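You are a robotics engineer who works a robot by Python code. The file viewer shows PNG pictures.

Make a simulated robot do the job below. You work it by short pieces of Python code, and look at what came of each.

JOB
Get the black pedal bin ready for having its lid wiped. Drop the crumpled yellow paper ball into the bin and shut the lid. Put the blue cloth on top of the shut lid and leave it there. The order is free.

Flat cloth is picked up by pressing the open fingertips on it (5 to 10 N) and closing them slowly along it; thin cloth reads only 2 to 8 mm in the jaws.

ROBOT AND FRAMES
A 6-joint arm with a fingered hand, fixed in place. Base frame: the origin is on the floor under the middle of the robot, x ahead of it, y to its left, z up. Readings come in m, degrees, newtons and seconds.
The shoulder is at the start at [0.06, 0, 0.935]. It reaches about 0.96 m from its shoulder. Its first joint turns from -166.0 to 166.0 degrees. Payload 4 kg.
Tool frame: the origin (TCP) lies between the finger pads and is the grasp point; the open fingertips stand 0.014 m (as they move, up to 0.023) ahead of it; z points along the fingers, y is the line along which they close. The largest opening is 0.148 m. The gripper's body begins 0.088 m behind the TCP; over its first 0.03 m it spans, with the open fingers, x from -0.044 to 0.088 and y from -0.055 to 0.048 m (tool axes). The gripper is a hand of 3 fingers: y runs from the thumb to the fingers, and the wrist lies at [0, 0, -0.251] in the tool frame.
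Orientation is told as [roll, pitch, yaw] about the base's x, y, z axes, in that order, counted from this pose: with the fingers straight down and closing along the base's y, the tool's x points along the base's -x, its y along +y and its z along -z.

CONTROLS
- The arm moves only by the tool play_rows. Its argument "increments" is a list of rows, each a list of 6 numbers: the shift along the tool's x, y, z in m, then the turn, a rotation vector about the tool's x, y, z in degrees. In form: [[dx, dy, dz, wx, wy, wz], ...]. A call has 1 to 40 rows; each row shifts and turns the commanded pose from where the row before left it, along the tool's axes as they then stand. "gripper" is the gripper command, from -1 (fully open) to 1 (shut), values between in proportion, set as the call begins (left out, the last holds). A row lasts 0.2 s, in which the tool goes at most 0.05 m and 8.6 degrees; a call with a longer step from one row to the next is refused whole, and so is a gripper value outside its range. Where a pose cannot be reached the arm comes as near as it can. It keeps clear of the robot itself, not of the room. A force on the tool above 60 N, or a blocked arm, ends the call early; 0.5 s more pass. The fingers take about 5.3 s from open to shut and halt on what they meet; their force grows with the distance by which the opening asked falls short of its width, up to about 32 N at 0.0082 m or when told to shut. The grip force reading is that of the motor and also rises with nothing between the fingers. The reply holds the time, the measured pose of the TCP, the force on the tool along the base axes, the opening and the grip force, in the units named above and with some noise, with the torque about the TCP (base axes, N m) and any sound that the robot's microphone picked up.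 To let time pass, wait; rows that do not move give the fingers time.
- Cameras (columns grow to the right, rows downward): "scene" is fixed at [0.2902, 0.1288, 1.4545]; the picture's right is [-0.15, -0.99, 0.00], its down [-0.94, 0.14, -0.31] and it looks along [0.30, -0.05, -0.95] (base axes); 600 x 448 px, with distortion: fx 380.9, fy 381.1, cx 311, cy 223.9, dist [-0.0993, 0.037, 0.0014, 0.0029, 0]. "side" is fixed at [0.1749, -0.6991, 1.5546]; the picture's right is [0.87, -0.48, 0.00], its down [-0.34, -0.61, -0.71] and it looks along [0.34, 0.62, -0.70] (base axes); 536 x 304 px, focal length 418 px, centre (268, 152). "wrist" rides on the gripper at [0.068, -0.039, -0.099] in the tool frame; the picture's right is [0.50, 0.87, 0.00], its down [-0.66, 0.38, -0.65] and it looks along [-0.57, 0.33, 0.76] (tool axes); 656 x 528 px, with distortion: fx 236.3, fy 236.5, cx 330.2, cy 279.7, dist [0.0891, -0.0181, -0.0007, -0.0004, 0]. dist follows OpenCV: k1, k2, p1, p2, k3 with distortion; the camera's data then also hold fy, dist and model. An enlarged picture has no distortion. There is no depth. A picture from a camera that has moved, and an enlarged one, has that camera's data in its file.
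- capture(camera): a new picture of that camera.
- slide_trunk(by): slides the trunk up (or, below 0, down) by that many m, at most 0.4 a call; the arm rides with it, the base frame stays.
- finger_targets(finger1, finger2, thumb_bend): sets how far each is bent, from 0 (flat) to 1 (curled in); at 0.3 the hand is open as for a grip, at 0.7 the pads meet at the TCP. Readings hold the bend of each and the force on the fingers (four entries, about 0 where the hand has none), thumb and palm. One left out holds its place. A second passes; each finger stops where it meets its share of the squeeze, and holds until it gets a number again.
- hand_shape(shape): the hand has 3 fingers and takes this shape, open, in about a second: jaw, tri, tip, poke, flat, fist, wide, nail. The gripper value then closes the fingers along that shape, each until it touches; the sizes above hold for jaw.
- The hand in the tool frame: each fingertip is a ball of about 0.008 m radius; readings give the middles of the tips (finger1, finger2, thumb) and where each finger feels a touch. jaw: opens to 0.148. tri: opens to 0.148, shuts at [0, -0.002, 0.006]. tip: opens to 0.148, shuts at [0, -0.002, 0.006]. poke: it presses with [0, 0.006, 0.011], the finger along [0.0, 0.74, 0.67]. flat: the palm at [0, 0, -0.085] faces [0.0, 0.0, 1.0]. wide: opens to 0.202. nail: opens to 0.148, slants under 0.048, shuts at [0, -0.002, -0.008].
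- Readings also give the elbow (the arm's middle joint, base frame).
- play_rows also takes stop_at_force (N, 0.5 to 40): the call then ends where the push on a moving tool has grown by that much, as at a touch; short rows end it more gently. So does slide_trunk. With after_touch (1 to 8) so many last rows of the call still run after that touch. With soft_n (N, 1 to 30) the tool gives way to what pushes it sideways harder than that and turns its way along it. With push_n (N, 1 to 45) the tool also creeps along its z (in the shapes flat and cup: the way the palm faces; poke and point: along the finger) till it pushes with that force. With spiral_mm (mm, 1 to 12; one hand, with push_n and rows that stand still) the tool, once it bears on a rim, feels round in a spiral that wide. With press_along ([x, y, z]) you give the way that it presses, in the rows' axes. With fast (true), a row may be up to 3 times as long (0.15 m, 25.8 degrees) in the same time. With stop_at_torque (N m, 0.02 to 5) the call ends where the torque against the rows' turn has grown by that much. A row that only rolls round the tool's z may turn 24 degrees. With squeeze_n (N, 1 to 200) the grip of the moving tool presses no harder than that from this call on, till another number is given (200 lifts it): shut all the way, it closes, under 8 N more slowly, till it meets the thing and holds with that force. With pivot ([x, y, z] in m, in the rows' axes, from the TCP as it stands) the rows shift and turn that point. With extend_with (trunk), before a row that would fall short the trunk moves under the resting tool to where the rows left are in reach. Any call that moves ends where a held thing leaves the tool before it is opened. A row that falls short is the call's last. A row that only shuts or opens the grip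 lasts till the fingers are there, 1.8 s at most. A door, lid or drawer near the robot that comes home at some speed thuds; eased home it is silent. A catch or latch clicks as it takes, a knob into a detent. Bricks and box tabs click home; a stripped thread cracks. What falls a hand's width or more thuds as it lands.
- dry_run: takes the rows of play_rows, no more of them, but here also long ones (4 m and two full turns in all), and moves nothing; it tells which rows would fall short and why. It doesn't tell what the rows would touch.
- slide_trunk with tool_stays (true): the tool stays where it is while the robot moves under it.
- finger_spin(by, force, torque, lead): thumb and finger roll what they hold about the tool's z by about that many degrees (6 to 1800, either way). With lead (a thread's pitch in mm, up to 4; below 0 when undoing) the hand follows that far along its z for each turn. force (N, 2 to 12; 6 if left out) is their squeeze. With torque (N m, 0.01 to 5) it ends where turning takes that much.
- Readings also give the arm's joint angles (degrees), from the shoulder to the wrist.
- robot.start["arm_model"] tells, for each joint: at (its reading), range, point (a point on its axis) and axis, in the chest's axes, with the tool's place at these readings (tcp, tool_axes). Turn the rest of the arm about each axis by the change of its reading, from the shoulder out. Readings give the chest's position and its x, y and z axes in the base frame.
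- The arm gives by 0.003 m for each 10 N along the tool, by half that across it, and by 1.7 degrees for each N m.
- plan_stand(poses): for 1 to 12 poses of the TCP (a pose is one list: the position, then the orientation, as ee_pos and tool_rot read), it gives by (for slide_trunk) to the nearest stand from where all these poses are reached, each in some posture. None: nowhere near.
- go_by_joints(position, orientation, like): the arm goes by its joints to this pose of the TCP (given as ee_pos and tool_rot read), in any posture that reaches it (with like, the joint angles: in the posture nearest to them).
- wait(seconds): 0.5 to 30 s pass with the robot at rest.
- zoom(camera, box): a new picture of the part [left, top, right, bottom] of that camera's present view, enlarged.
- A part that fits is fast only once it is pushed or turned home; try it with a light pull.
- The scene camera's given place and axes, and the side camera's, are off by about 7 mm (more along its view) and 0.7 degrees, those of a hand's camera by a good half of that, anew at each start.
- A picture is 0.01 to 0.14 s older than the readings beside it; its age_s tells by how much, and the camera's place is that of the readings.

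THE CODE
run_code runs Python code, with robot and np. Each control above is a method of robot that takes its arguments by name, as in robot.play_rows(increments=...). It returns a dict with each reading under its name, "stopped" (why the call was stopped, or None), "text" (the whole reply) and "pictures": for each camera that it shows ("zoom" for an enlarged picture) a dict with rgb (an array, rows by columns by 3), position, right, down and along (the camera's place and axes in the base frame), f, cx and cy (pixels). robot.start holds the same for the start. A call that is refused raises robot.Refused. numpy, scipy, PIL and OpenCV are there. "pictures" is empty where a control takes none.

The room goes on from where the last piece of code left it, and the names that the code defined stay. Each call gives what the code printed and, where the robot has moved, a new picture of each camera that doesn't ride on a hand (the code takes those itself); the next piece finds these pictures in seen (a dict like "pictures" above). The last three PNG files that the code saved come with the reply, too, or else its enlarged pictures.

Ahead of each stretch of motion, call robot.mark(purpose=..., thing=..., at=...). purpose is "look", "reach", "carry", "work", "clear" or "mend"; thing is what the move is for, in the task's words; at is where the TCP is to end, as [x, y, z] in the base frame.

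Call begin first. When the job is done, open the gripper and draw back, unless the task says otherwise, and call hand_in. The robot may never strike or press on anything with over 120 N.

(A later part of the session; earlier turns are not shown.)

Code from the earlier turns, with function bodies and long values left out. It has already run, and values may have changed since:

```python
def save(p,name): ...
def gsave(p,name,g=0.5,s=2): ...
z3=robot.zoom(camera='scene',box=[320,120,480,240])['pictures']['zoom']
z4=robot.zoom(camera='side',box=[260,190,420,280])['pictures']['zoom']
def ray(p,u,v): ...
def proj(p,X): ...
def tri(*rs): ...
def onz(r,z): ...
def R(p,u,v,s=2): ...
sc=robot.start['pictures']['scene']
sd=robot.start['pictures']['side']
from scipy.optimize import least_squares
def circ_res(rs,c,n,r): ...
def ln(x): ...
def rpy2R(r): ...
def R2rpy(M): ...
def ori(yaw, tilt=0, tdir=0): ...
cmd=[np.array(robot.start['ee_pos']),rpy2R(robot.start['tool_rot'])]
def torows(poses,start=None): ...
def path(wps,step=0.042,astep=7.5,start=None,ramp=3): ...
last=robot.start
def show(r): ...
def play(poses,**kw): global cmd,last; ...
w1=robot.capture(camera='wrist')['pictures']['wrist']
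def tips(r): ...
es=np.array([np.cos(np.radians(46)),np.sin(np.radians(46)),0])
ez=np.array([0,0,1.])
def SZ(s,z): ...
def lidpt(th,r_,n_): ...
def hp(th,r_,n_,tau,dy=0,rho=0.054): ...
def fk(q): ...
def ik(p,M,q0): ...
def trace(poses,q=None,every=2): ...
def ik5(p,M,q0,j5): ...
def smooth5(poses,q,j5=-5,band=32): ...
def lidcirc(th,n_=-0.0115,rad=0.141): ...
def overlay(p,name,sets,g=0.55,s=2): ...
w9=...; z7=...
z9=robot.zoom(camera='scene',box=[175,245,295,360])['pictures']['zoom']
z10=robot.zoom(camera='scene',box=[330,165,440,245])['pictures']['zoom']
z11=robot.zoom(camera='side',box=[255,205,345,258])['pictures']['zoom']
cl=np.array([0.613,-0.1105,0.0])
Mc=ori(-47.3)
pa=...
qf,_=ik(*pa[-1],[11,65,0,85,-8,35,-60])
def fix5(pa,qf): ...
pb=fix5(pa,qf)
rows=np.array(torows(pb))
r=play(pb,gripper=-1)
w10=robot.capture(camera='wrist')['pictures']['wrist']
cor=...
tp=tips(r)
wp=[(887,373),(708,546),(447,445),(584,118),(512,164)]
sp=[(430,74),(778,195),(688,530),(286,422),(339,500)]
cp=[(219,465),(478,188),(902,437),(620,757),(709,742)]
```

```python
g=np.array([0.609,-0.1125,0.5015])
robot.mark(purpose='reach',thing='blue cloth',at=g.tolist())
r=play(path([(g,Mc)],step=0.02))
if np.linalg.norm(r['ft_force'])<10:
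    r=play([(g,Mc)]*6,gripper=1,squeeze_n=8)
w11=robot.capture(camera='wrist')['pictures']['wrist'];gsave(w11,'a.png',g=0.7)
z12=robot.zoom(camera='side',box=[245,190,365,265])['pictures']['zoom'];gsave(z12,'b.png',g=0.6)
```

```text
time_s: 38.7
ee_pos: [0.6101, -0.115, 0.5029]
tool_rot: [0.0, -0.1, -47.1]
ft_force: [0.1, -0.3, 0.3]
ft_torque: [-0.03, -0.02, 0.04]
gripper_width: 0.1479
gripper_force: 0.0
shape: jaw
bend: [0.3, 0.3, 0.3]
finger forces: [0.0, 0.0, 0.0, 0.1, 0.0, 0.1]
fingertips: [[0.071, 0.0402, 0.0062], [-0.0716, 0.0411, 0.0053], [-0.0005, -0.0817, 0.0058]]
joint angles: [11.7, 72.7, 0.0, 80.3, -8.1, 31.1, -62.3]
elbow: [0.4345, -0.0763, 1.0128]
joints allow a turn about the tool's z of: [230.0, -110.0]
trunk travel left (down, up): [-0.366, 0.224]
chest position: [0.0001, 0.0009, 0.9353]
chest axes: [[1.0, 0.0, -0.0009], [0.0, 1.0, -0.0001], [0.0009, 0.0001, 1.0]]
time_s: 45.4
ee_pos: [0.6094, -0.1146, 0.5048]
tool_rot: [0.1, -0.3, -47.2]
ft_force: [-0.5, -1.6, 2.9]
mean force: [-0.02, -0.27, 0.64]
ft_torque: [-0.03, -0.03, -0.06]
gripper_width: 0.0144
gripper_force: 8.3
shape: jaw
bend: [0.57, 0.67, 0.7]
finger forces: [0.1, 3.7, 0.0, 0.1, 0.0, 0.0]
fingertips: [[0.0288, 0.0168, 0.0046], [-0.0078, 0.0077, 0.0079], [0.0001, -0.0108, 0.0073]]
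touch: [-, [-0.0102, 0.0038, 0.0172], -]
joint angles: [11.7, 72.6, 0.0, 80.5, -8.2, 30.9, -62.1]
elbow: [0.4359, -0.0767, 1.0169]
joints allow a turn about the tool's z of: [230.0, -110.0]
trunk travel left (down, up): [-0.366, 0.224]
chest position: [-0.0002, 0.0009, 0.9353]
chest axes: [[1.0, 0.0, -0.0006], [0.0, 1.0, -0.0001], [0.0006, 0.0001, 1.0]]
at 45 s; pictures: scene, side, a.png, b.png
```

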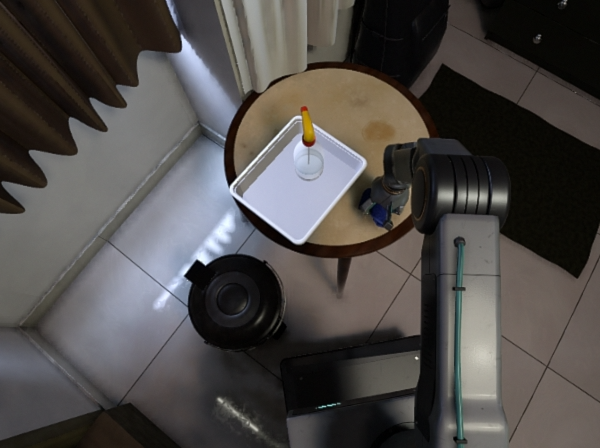

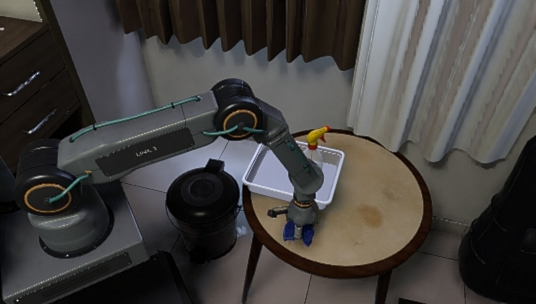

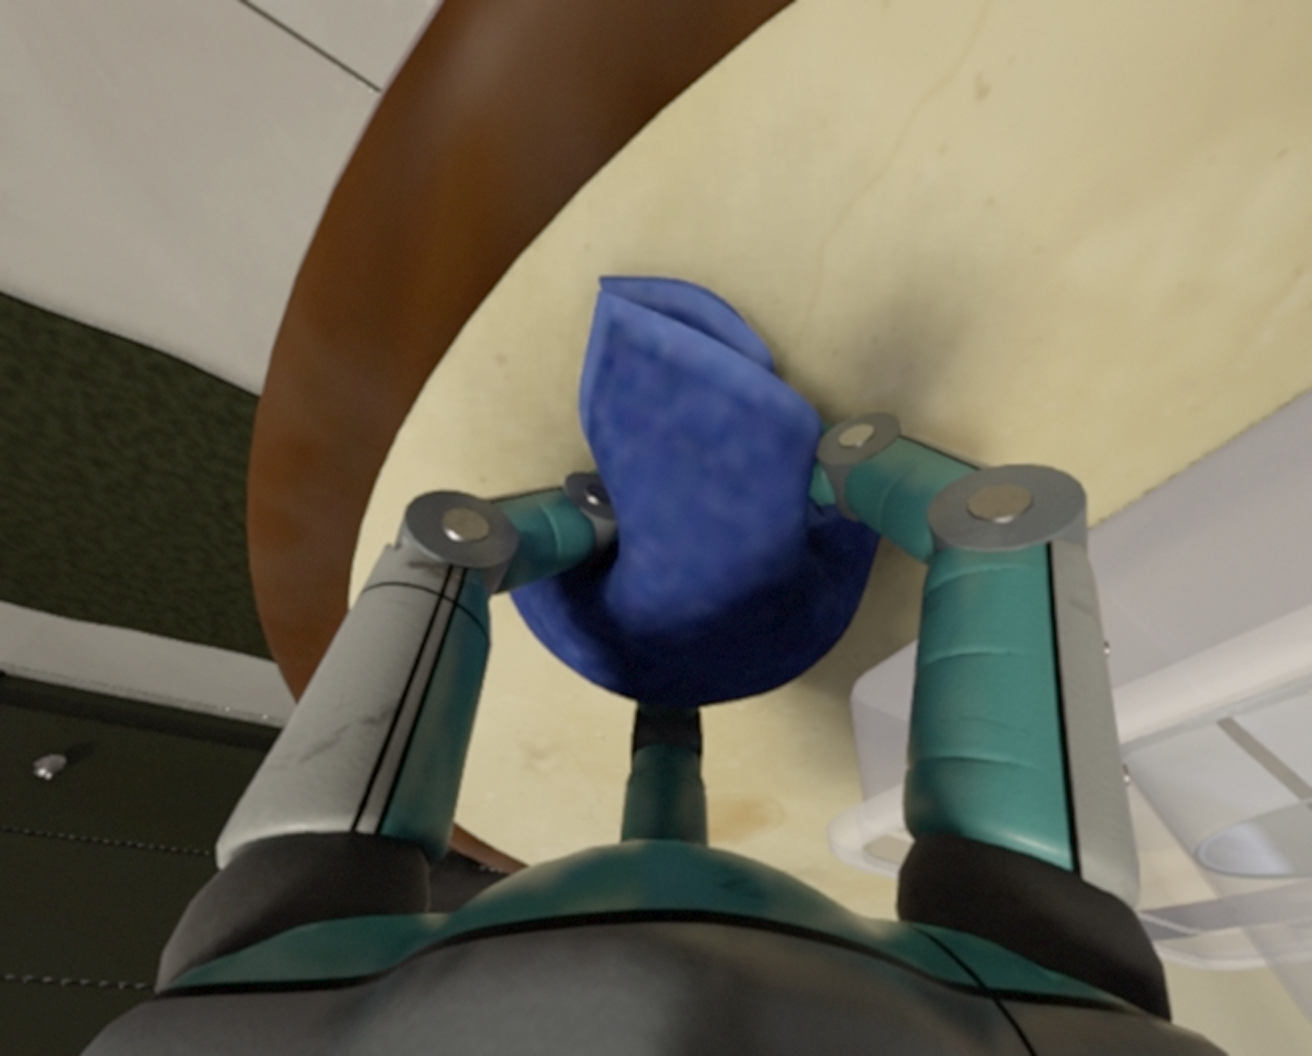

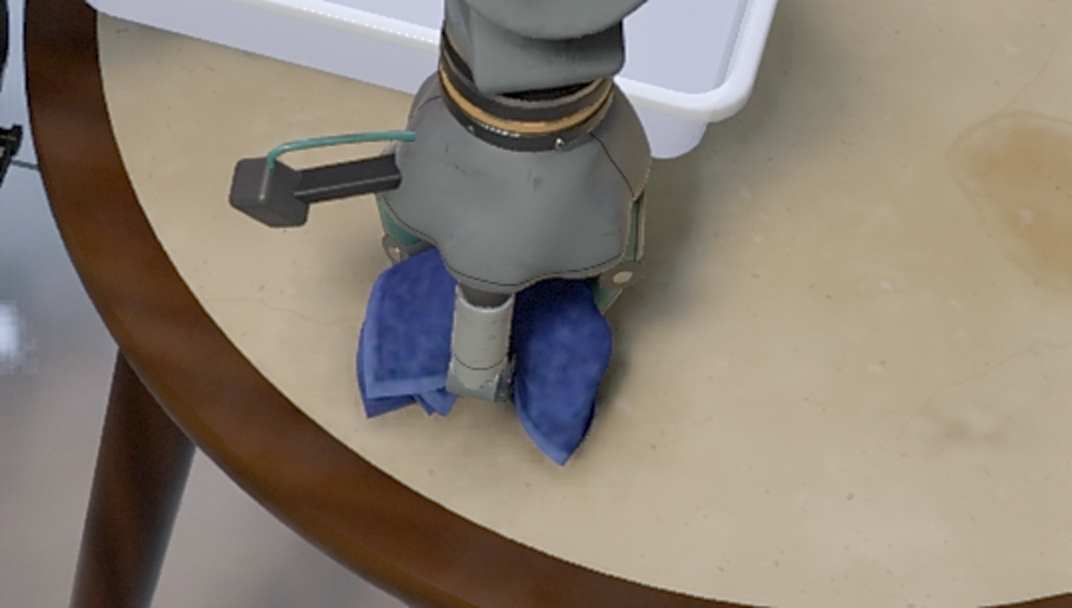

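```python
robot.mark(purpose='carry',thing='blue cloth',at=[0.454,0.339,0.347])
r=play(path([(g+[-0.006,0.004,0.07],Mc)],step=0.014),gripper=1,squeeze_n=15)
w12=robot.capture(camera='wrist')['pictures']['wrist'];gsave(w12,'a.png',g=0.7)
z12=robot.zoom(camera='side',box=[245,180,365,255])['pictures']['zoom'];gsave(z12,'b.png',g=0.6)
z13=robot.zoom(camera='scene',box=[330,155,440,245])['pictures']['zoom'];gsave(z13,'c.png',g=0.6)
```

```text
time_s: 47.6
ee_pos: [0.6035, -0.1095, 0.5726]
tool_rot: [-0.3, 0.1, -47.4]
ft_force: [0.2, -0.3, -0.6]
ft_torque: [-0.02, 0.01, -0.07]
gripper_width: 0.0027
gripper_force: 14.9
shape: jaw
bend: [0.62, 0.66, 0.7]
finger forces: [0.0, 0.1, 0.0, 0.1, 0.0, 0.0]
fingertips: [[0.022, 0.0137, 0.0027], [-0.0064, 0.0134, 0.01], [-0.0005, -0.0064, 0.0077]]
joint angles: [11.4, 63.4, 0.0, 87.1, -9.1, 34.5, -62.6]
elbow: [0.419, -0.0713, 1.0735]
joints allow a turn about the tool's z of: [230.0, -110.0]
trunk travel left (down, up): [-0.366, 0.224]
chest position: [-0.0, 0.0009, 0.9353]
chest axes: [[1.0, 0.0, -0.0009], [0.0, 1.0, -0.0001], [0.0009, 0.0001, 1.0]]
at 48 s; pictures: scene, side, a.png, b.png, c.png
```

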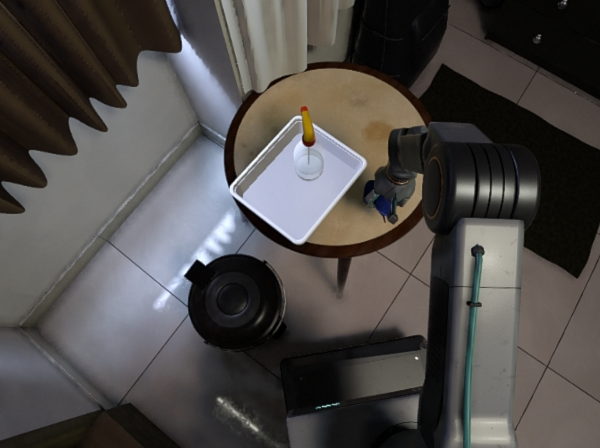

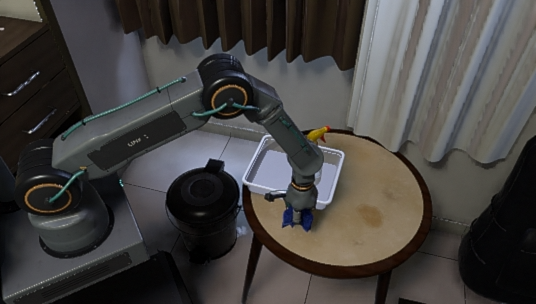

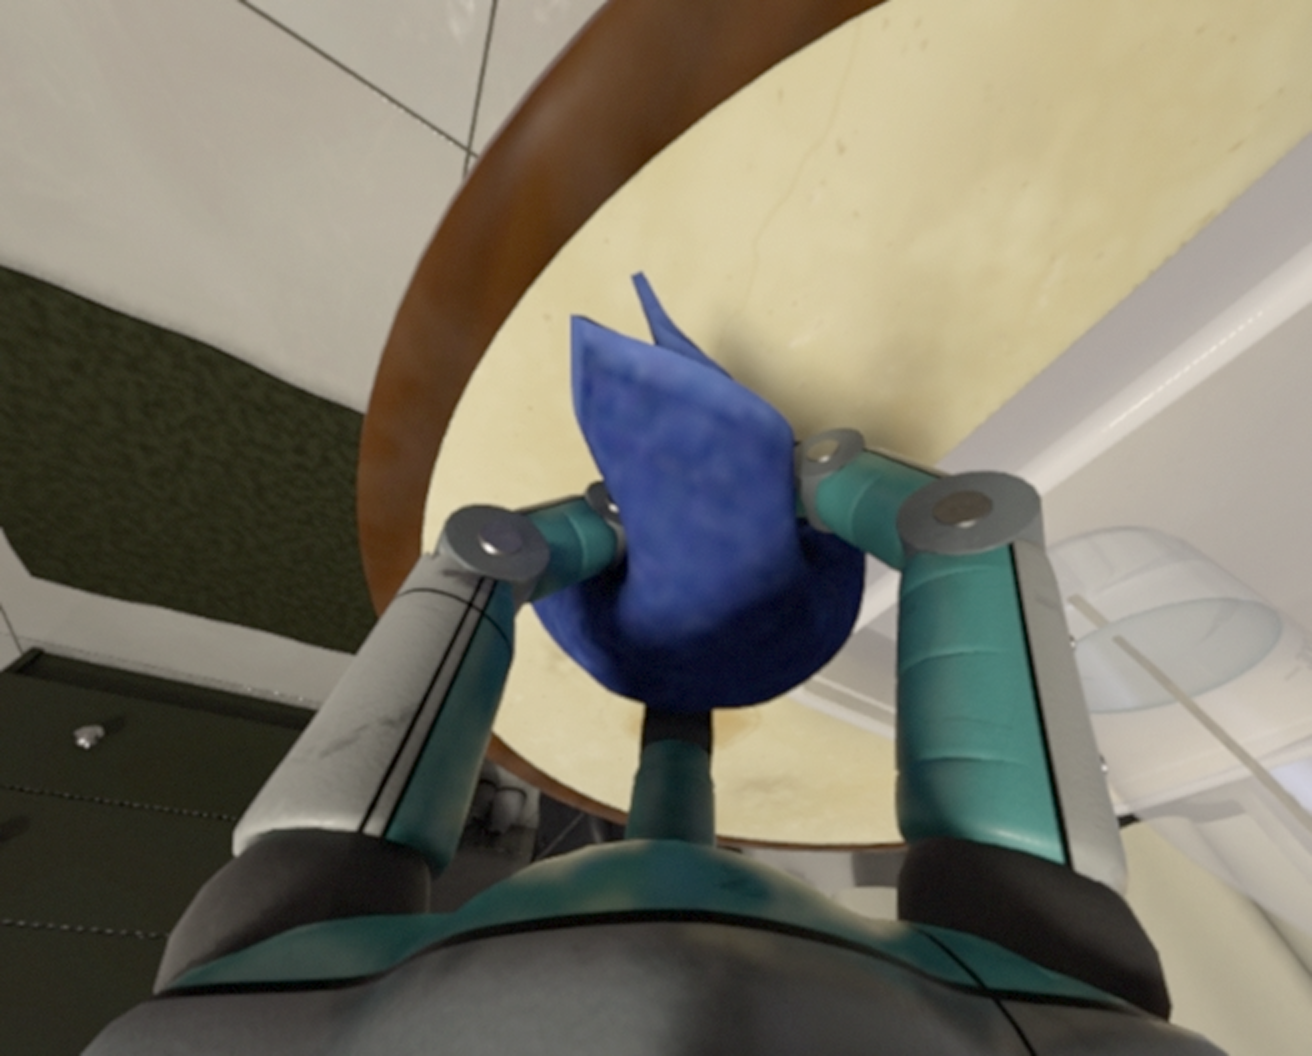

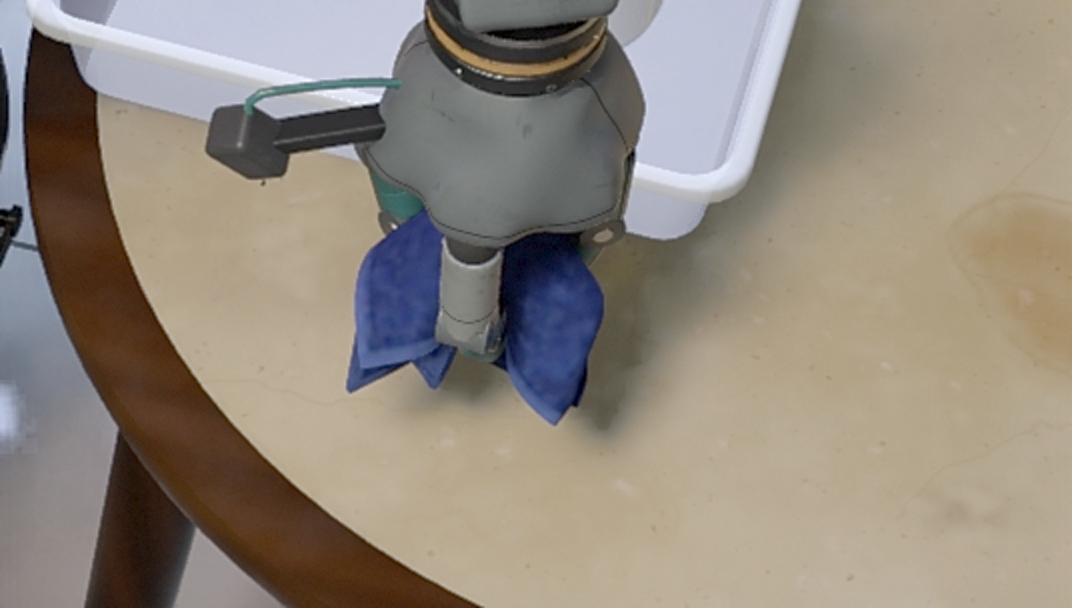

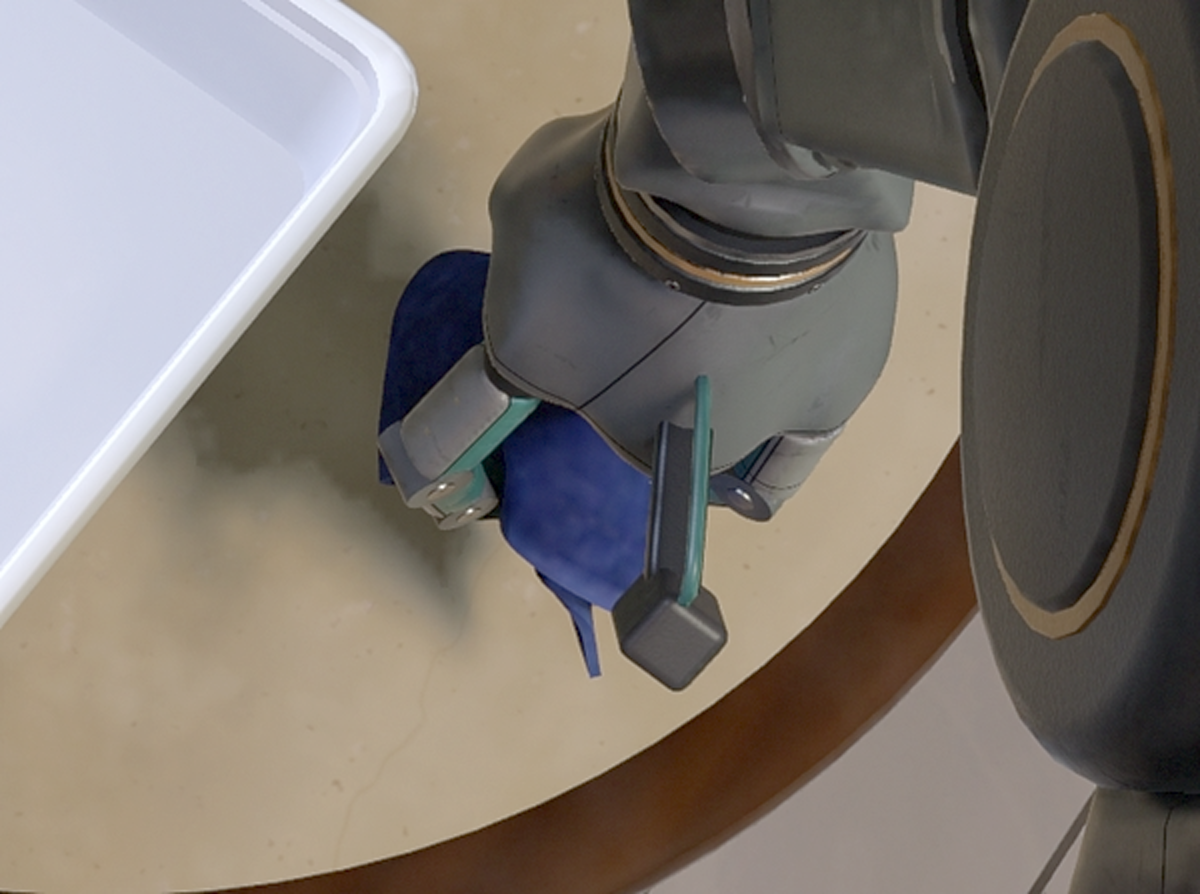

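```python
ring=[R(z9,*q) for q in [(376,420),(590,200),(800,390),(590,632),(440,570),(740,260),(440,265)]]+[R(w9,*q) for q in [(580,610),(805,390),(630,505),(700,438),(760,400),(590,565)]]
sr=least_squares(lambda x:circ_res(ring,x[:3],ez,x[3]),[.456,.34,.325,.08],diff_step=1e-3);print(sr.x,sr.fun)
pa=path([((0.545,-0.02,0.615),Mc),((0.465,0.16,0.60),Mc),((0.448,0.305,0.475),Mc),((0.453,0.336,0.39),Mc),((0.453,0.336,0.36),Mc)],step=0.036)
trace(pa,every=2)
d=robot.dry_run(increments=torows(pa))['text'];print(len(pa),d)
if d.startswith('every row'):
    r=play(pa)
    w13=robot.capture(camera='wrist')['pictures']['wrist'];gsave(w13,'a.png',g=0.55)
    z14=robot.zoom(camera='side',box=[125,150,285,250])['pictures']['zoom'];gsave(z14,'b.png',g=0.5)
```

```text
[0.4551 0.3404 0.3211 0.0824] [-0.0004  0.0003  0.0004  0.0011 -0.0024 -0.0009  0.0013 -0.0005  0.0013
  0.0009  0.0003 -0.0009 -0.0001]
0 [ 0.598 -0.102  0.577] [ 11.  62.   0.  89.  -9.  33. -62.] 0.0 wrist [ 0.598 -0.102  0.827]
2 [ 0.573 -0.067  0.601] [  7.  57.   0.  97.  -8.  30. -57.] 0.0 wrist [ 0.573 -0.067  0.851]
4 [ 0.539 -0.01   0.615] [  1.  52.   0. 107.  -6.  24. -50.] 0.0 wrist [ 0.539 -0.01   0.866]
6 [0.507 0.051 0.612] [ -7.  51.   0. 113.  -5.  19. -41.] 0.0 wrist [0.507 0.051 0.863]
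8 [0.479 0.113 0.607] [-15.  51.   0. 116.  -4.  15. -31.] 0.0 wrist [0.479 0.113 0.857]
10 [0.462 0.178 0.595] [-24.  53.   0. 115.  -4.  15. -22.] 0.0 wrist [0.462 0.178 0.846]
12 [0.454 0.236 0.558] [-31.  59.   0. 109.  -4.  15. -15.] 0.0 wrist [0.454 0.236 0.809]
14 [0.449 0.282 0.508] [-36.  67.   0. 101.  -4.  15. -10.] 0.0 wrist [0.449 0.282 0.759]
16 [0.449 0.319 0.45 ] [-39.  76.   0.  90.  -4.  17.  -7.] 0.0 wrist [0.449 0.318 0.701]
18 [0.453 0.336 0.389] [-41.  85.   0.  79.  -5.  19.  -7.] 0.0 wrist [0.453 0.336 0.64 ]
20 [0.453 0.336 0.36 ] [-41.  90.   0.  74.  -5.  19.  -7.] 0.0 wrist [0.453 0.336 0.611]
21 every row is in reach
fingertips at the last pose, as now bent (base frame): [[0.449, 0.36, 0.359], [0.467, 0.34, 0.352], [0.449, 0.331, 0.354]]
time_s: 52.3
ee_pos: [0.4527, 0.3358, 0.3622]
tool_rot: [-0.3, 0.1, -47.4]
ft_force: [1.4, 0.2, 0.0]
ft_torque: [-0.01, -0.01, -0.04]
gripper_width: 0.0025
gripper_force: 15.0
shape: jaw
bend: [0.62, 0.66, 0.7]
finger forces: [0.1, 0.0, 0.0, 0.0, 0.0, 0.1]
fingertips: [[0.022, 0.0137, 0.0027], [-0.0064, 0.0134, 0.01], [-0.0005, -0.0064, 0.0077]]
joint angles: [-40.4, 89.3, 0.0, 74.1, -4.6, 19.4, -7.4]
elbow: [0.3591, 0.2553, 0.9022]
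joints allow a turn about the tool's z of: [180.0, -160.0]
trunk travel left (down, up): [-0.366, 0.224]
chest position: [0.0004, 0.0015, 0.9343]
chest axes: [[1.0, 0.0, -0.0006], [0.0, 1.0, -0.0013], [0.0006, 0.0013, 1.0]]
at 52 s; pictures: scene, side, a.png, b.png
```

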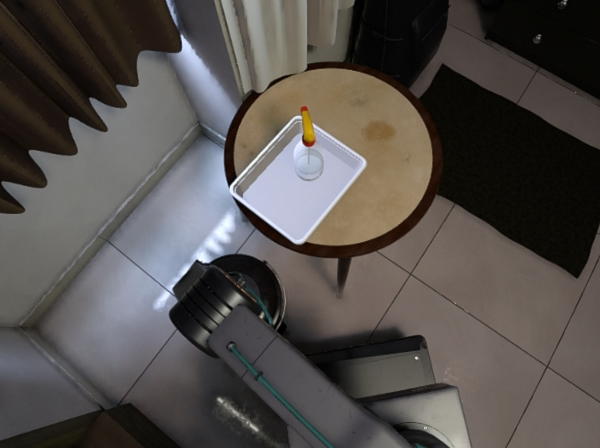

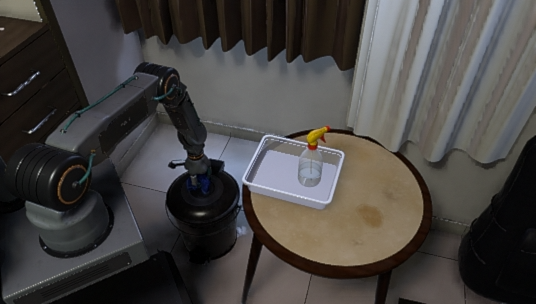

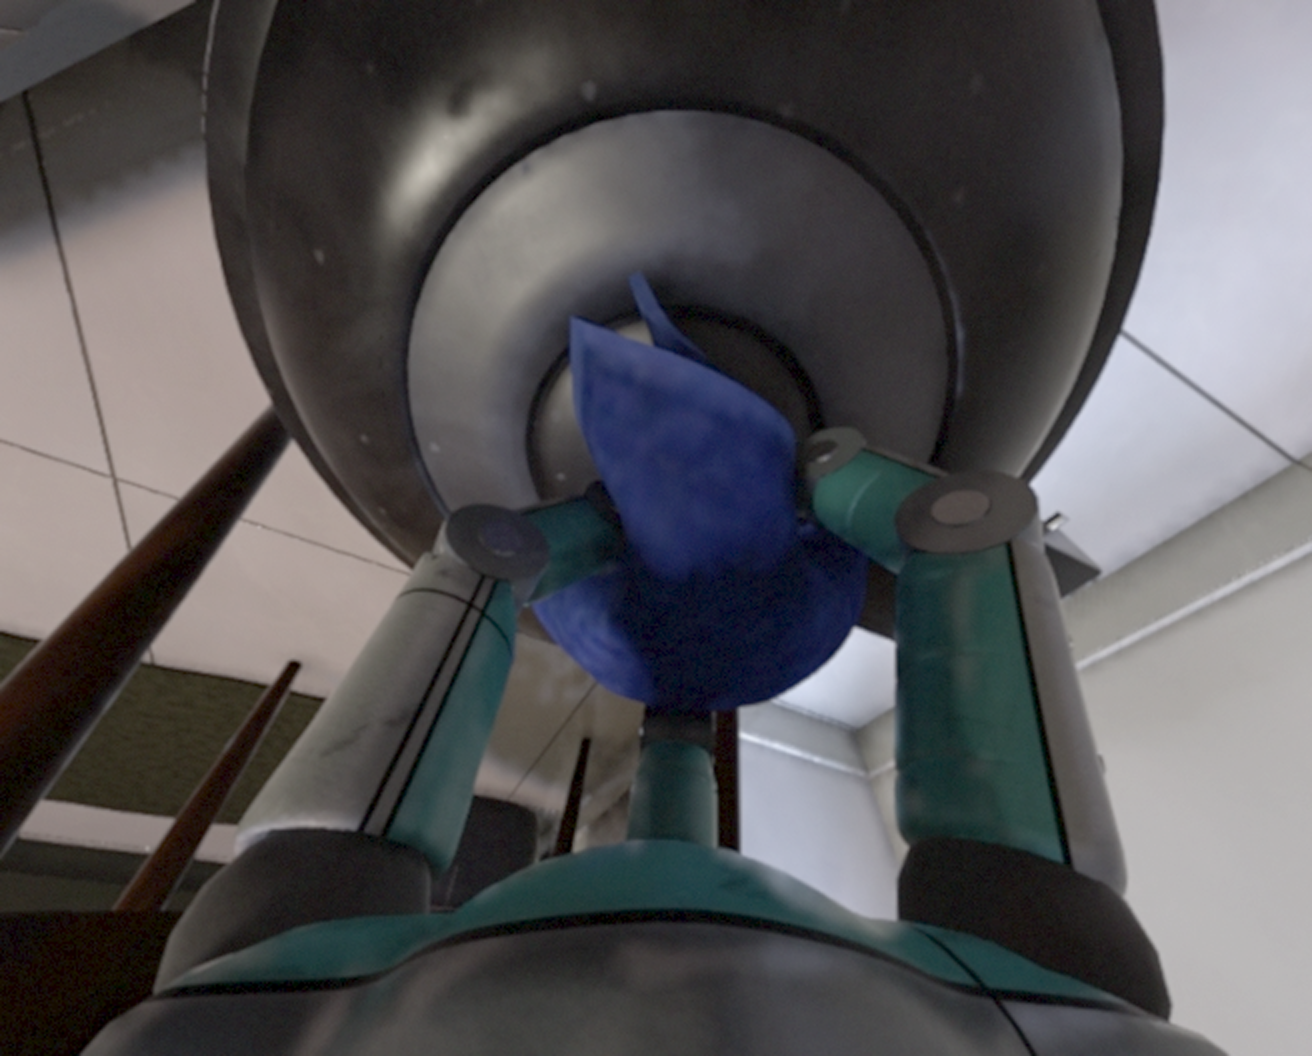

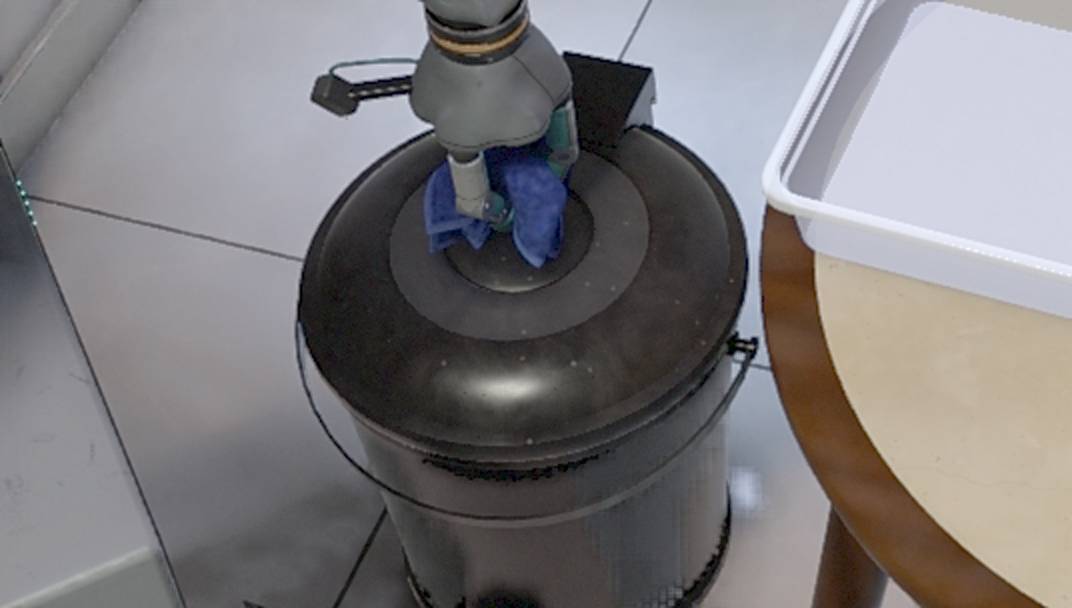

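```python
pl=np.array([0.454,0.338,0.345])
robot.mark(purpose='carry',thing='blue cloth',at=pl.tolist())
r=play(path([(pl,Mc)],step=0.005,ramp=1),stop_at_force=3)
robot.mark(purpose='clear',thing='blue cloth',at=[0.454,0.338,0.56])
r=play([tuple(cmd)]*4,gripper=-1)
w14=robot.capture(camera='wrist')['pictures']['wrist'];gsave(w14,'a.png',g=0.55)
z14=robot.zoom(camera='side',box=[125,150,285,250])['pictures']['zoom'];gsave(z14,'b.png',g=0.5)
```

```text
time_s: 53.5
ee_pos: [0.4543, 0.3376, 0.3468]
tool_rot: [-0.3, 0.1, -47.4]
ft_force: [0.1, 0.1, 0.8]
ft_torque: [-0.02, 0.0, -0.04]
gripper_width: 0.0025
gripper_force: 14.9
shape: jaw
bend: [0.62, 0.66, 0.7]
finger forces: [0.0, 0.3, 0.1, 0.1, 0.0, 0.0]
fingertips: [[0.022, 0.0137, 0.0027], [-0.0064, 0.0134, 0.01], [-0.0005, -0.0064, 0.0077]]
touch: [-, [-0.0086, 0.0089, 0.02], -]
joint angles: [-40.6, 91.7, 0.0, 71.0, -4.8, 20.3, -7.5]
elbow: [0.3571, 0.2549, 0.8879]
joints allow a turn about the tool's z of: [180.0, -160.0]
trunk travel left (down, up): [-0.366, 0.224]
chest position: [0.0004, 0.0015, 0.9343]
chest axes: [[1.0, 0.0, -0.0005], [0.0, 1.0, -0.0013], [0.0005, 0.0013, 1.0]]
time_s: 55.3
ee_pos: [0.4546, 0.3374, 0.3464]
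tool_rot: [-0.4, 0.1, -47.3]
ft_force: [-0.2, -0.1, -0.1]
mean force: [0.12, 0.26, 1.06]
ft_torque: [0.02, 0.0, 0.02]
gripper_width: 0.1479
gripper_force: 0.0
shape: jaw
bend: [0.3, 0.3, 0.26]
finger forces: [0.0, 0.0, 0.0, 0.0, 0.0, 0.0]
fingertips: [[0.0705, 0.0409, 0.0062], [-0.0715, 0.0408, 0.0056], [0.0001, -0.0819, 0.0056]]
joint angles: [-40.5, 91.8, 0.0, 71.0, -4.8, 20.2, -7.6]
elbow: [0.3576, 0.2538, 0.8867]
joints allow a turn about the tool's z of: [180.0, -160.0]
trunk travel left (down, up): [-0.366, 0.224]
chest position: [0.0004, 0.0015, 0.9343]
chest axes: [[1.0, 0.0, -0.0005], [0.0, 1.0, -0.0013], [0.0005, 0.0013, 1.0]]
at 55 s; pictures: scene, side, a.png, b.png
```

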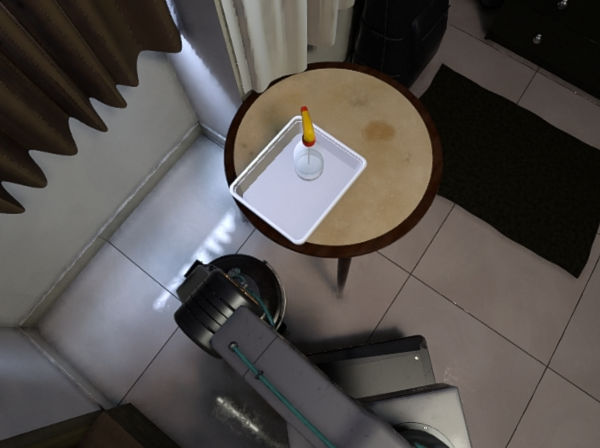

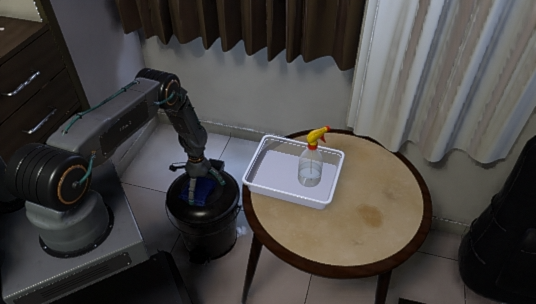

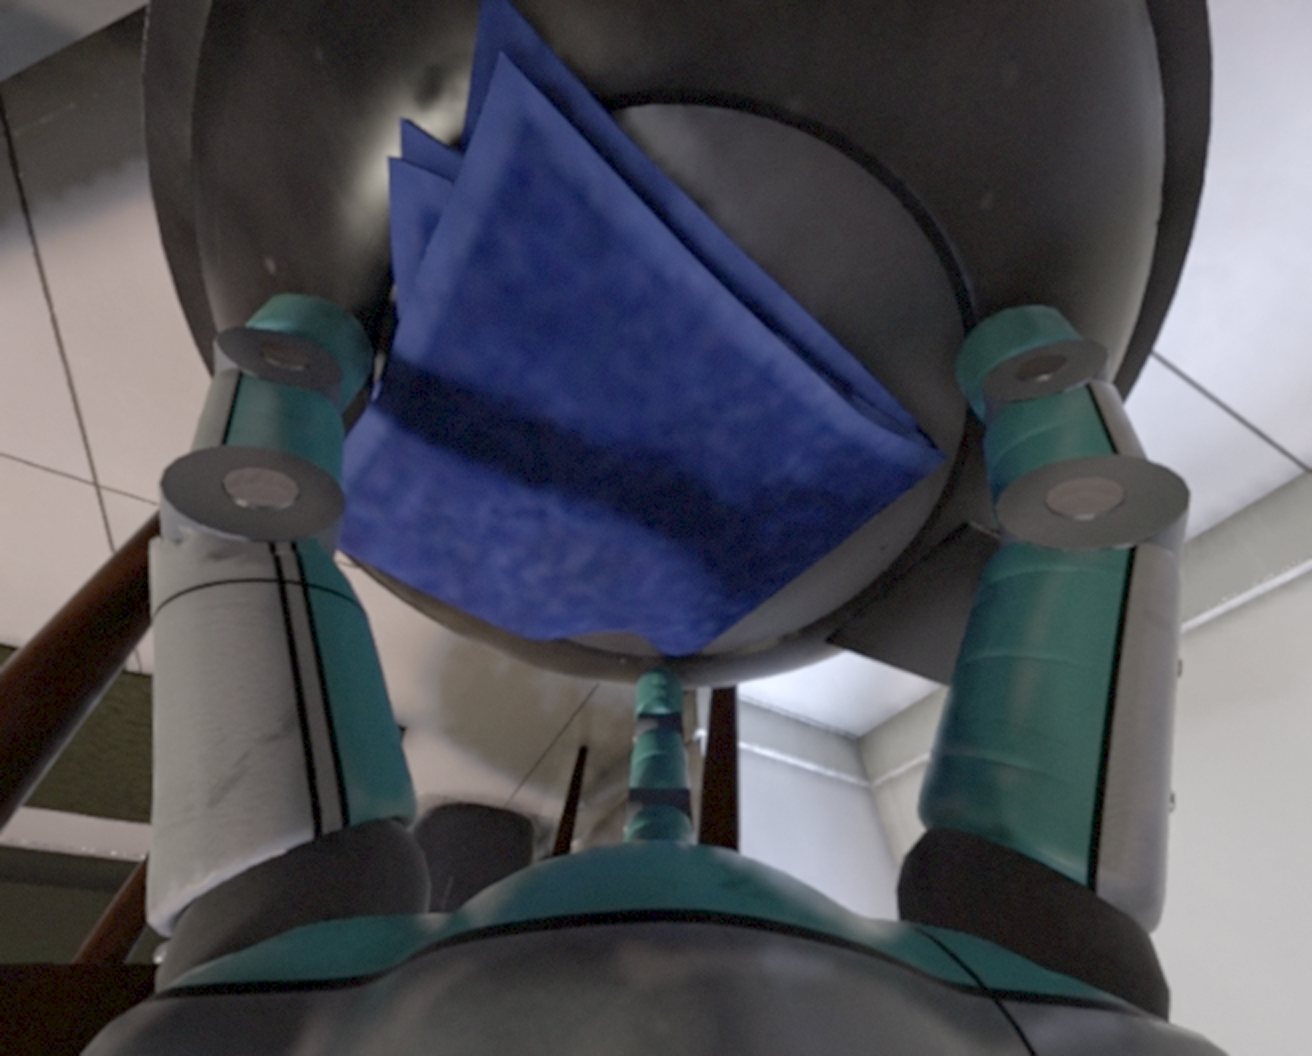

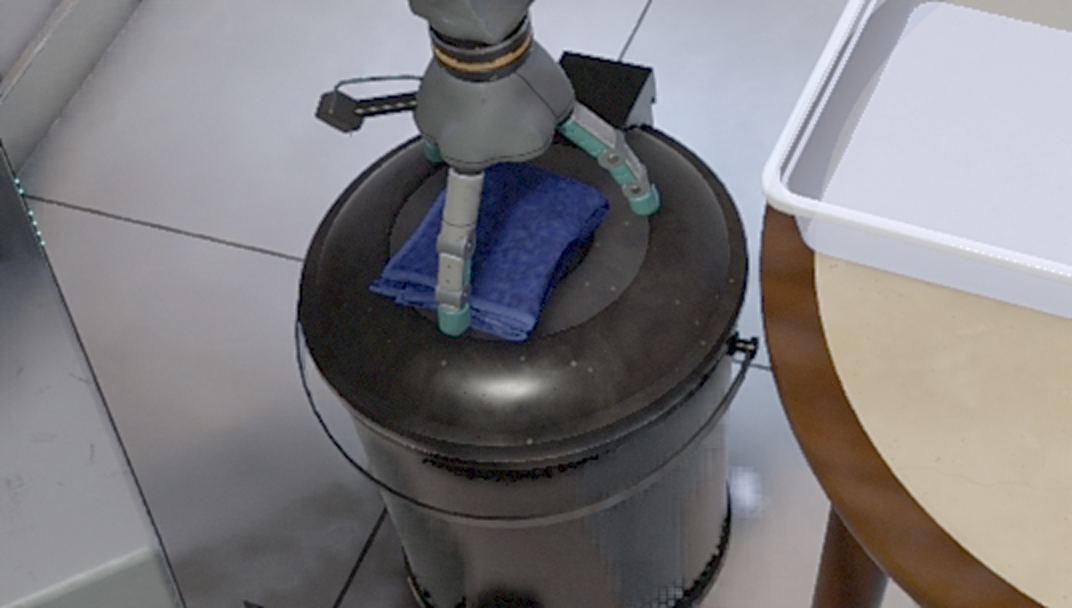

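```python
up=pl-0.006*es+[0,0,0.25]
robot.mark(purpose='clear',thing='blue cloth',at=up.tolist())
r=play(path([(pl-0.005*es+[0,0,0.025],Mc),(up,Mc)],step=0.035,ramp=4))
w15=robot.capture(camera='wrist')['pictures']['wrist'];gsave(w15,'a.png',g=0.55)
z15=robot.zoom(camera='side',box=[125,150,285,270])['pictures']['zoom'];gsave(z15,'b.png',g=0.5)
```

```text
time_s: 58.0
ee_pos: [0.4514, 0.3329, 0.5956]
tool_rot: [-0.2, 0.0, -47.2]
ft_force: [0.2, -0.6, -0.3]
ft_torque: [0.02, -0.02, 0.01]
gripper_width: 0.1479
gripper_force: 0.1
shape: jaw
bend: [0.3, 0.3, 0.26]
finger forces: [0.1, 0.1, 0.0, 0.0, 0.1, 0.0]
fingertips: [[0.0705, 0.0409, 0.0062], [-0.0715, 0.0408, 0.0056], [0.0001, -0.0819, 0.0056]]
joint angles: [-40.4, 57.1, 0.0, 98.6, -7.0, 28.2, -9.7]
elbow: [0.326, 0.2259, 1.1193]
joints allow a turn about the tool's z of: [180.0, -160.0]
trunk travel left (down, up): [-0.366, 0.224]
chest position: [0.0003, 0.0014, 0.9343]
chest axes: [[1.0, 0.0, -0.0005], [0.0, 1.0, -0.0012], [0.0005, 0.0012, 1.0]]
at 58 s; pictures: scene, side, a.png, b.png
```

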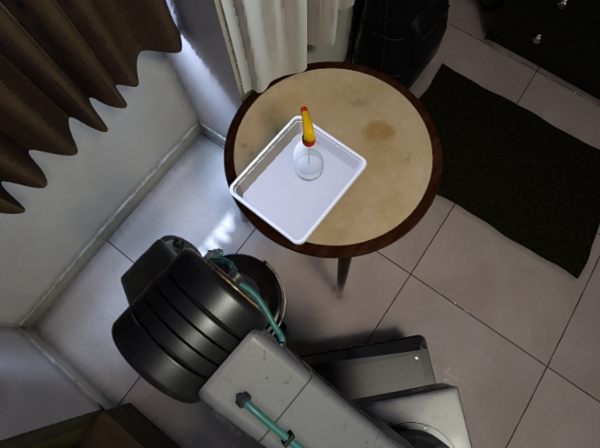

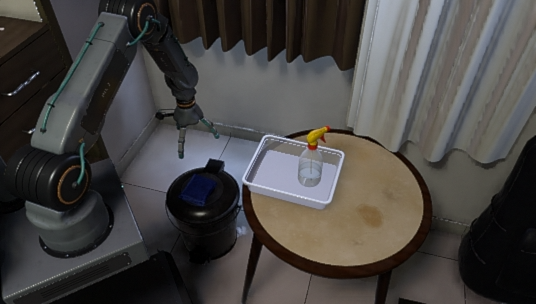

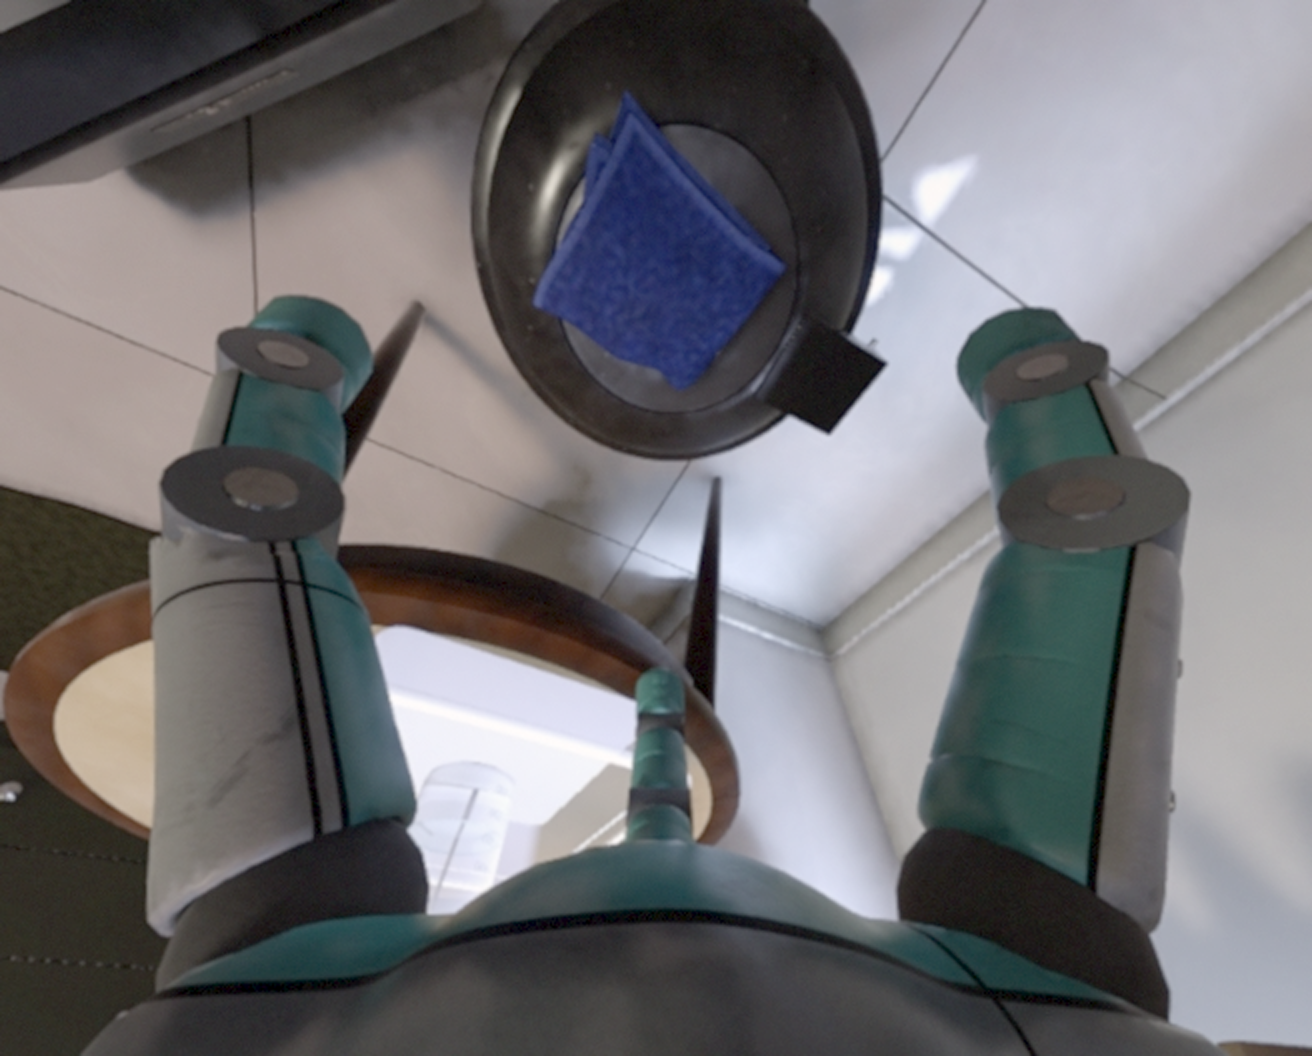

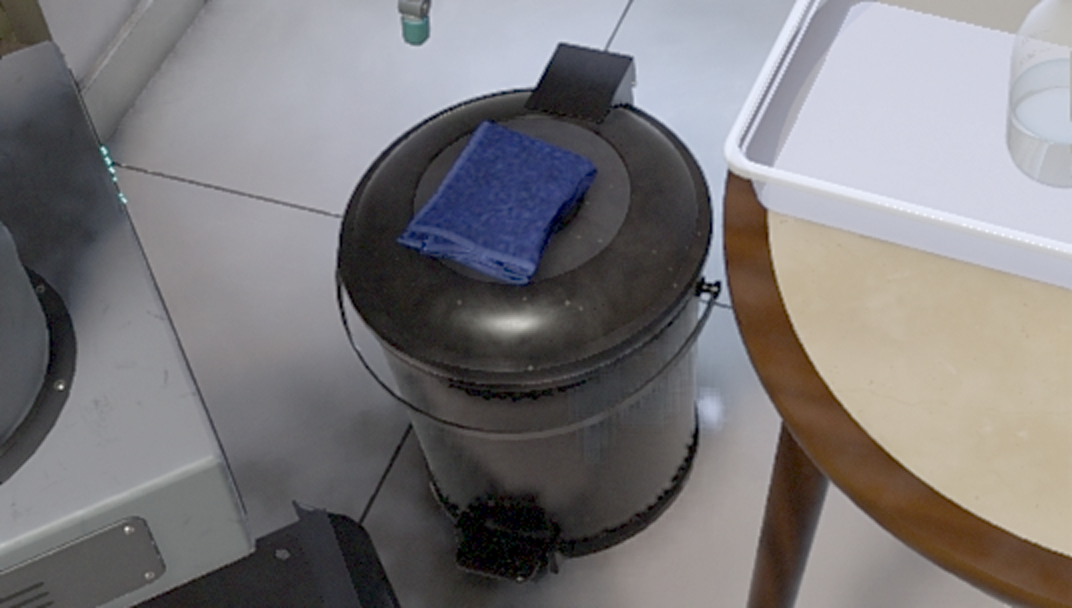

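Request:
hand_in()

```text
Handed in.
```

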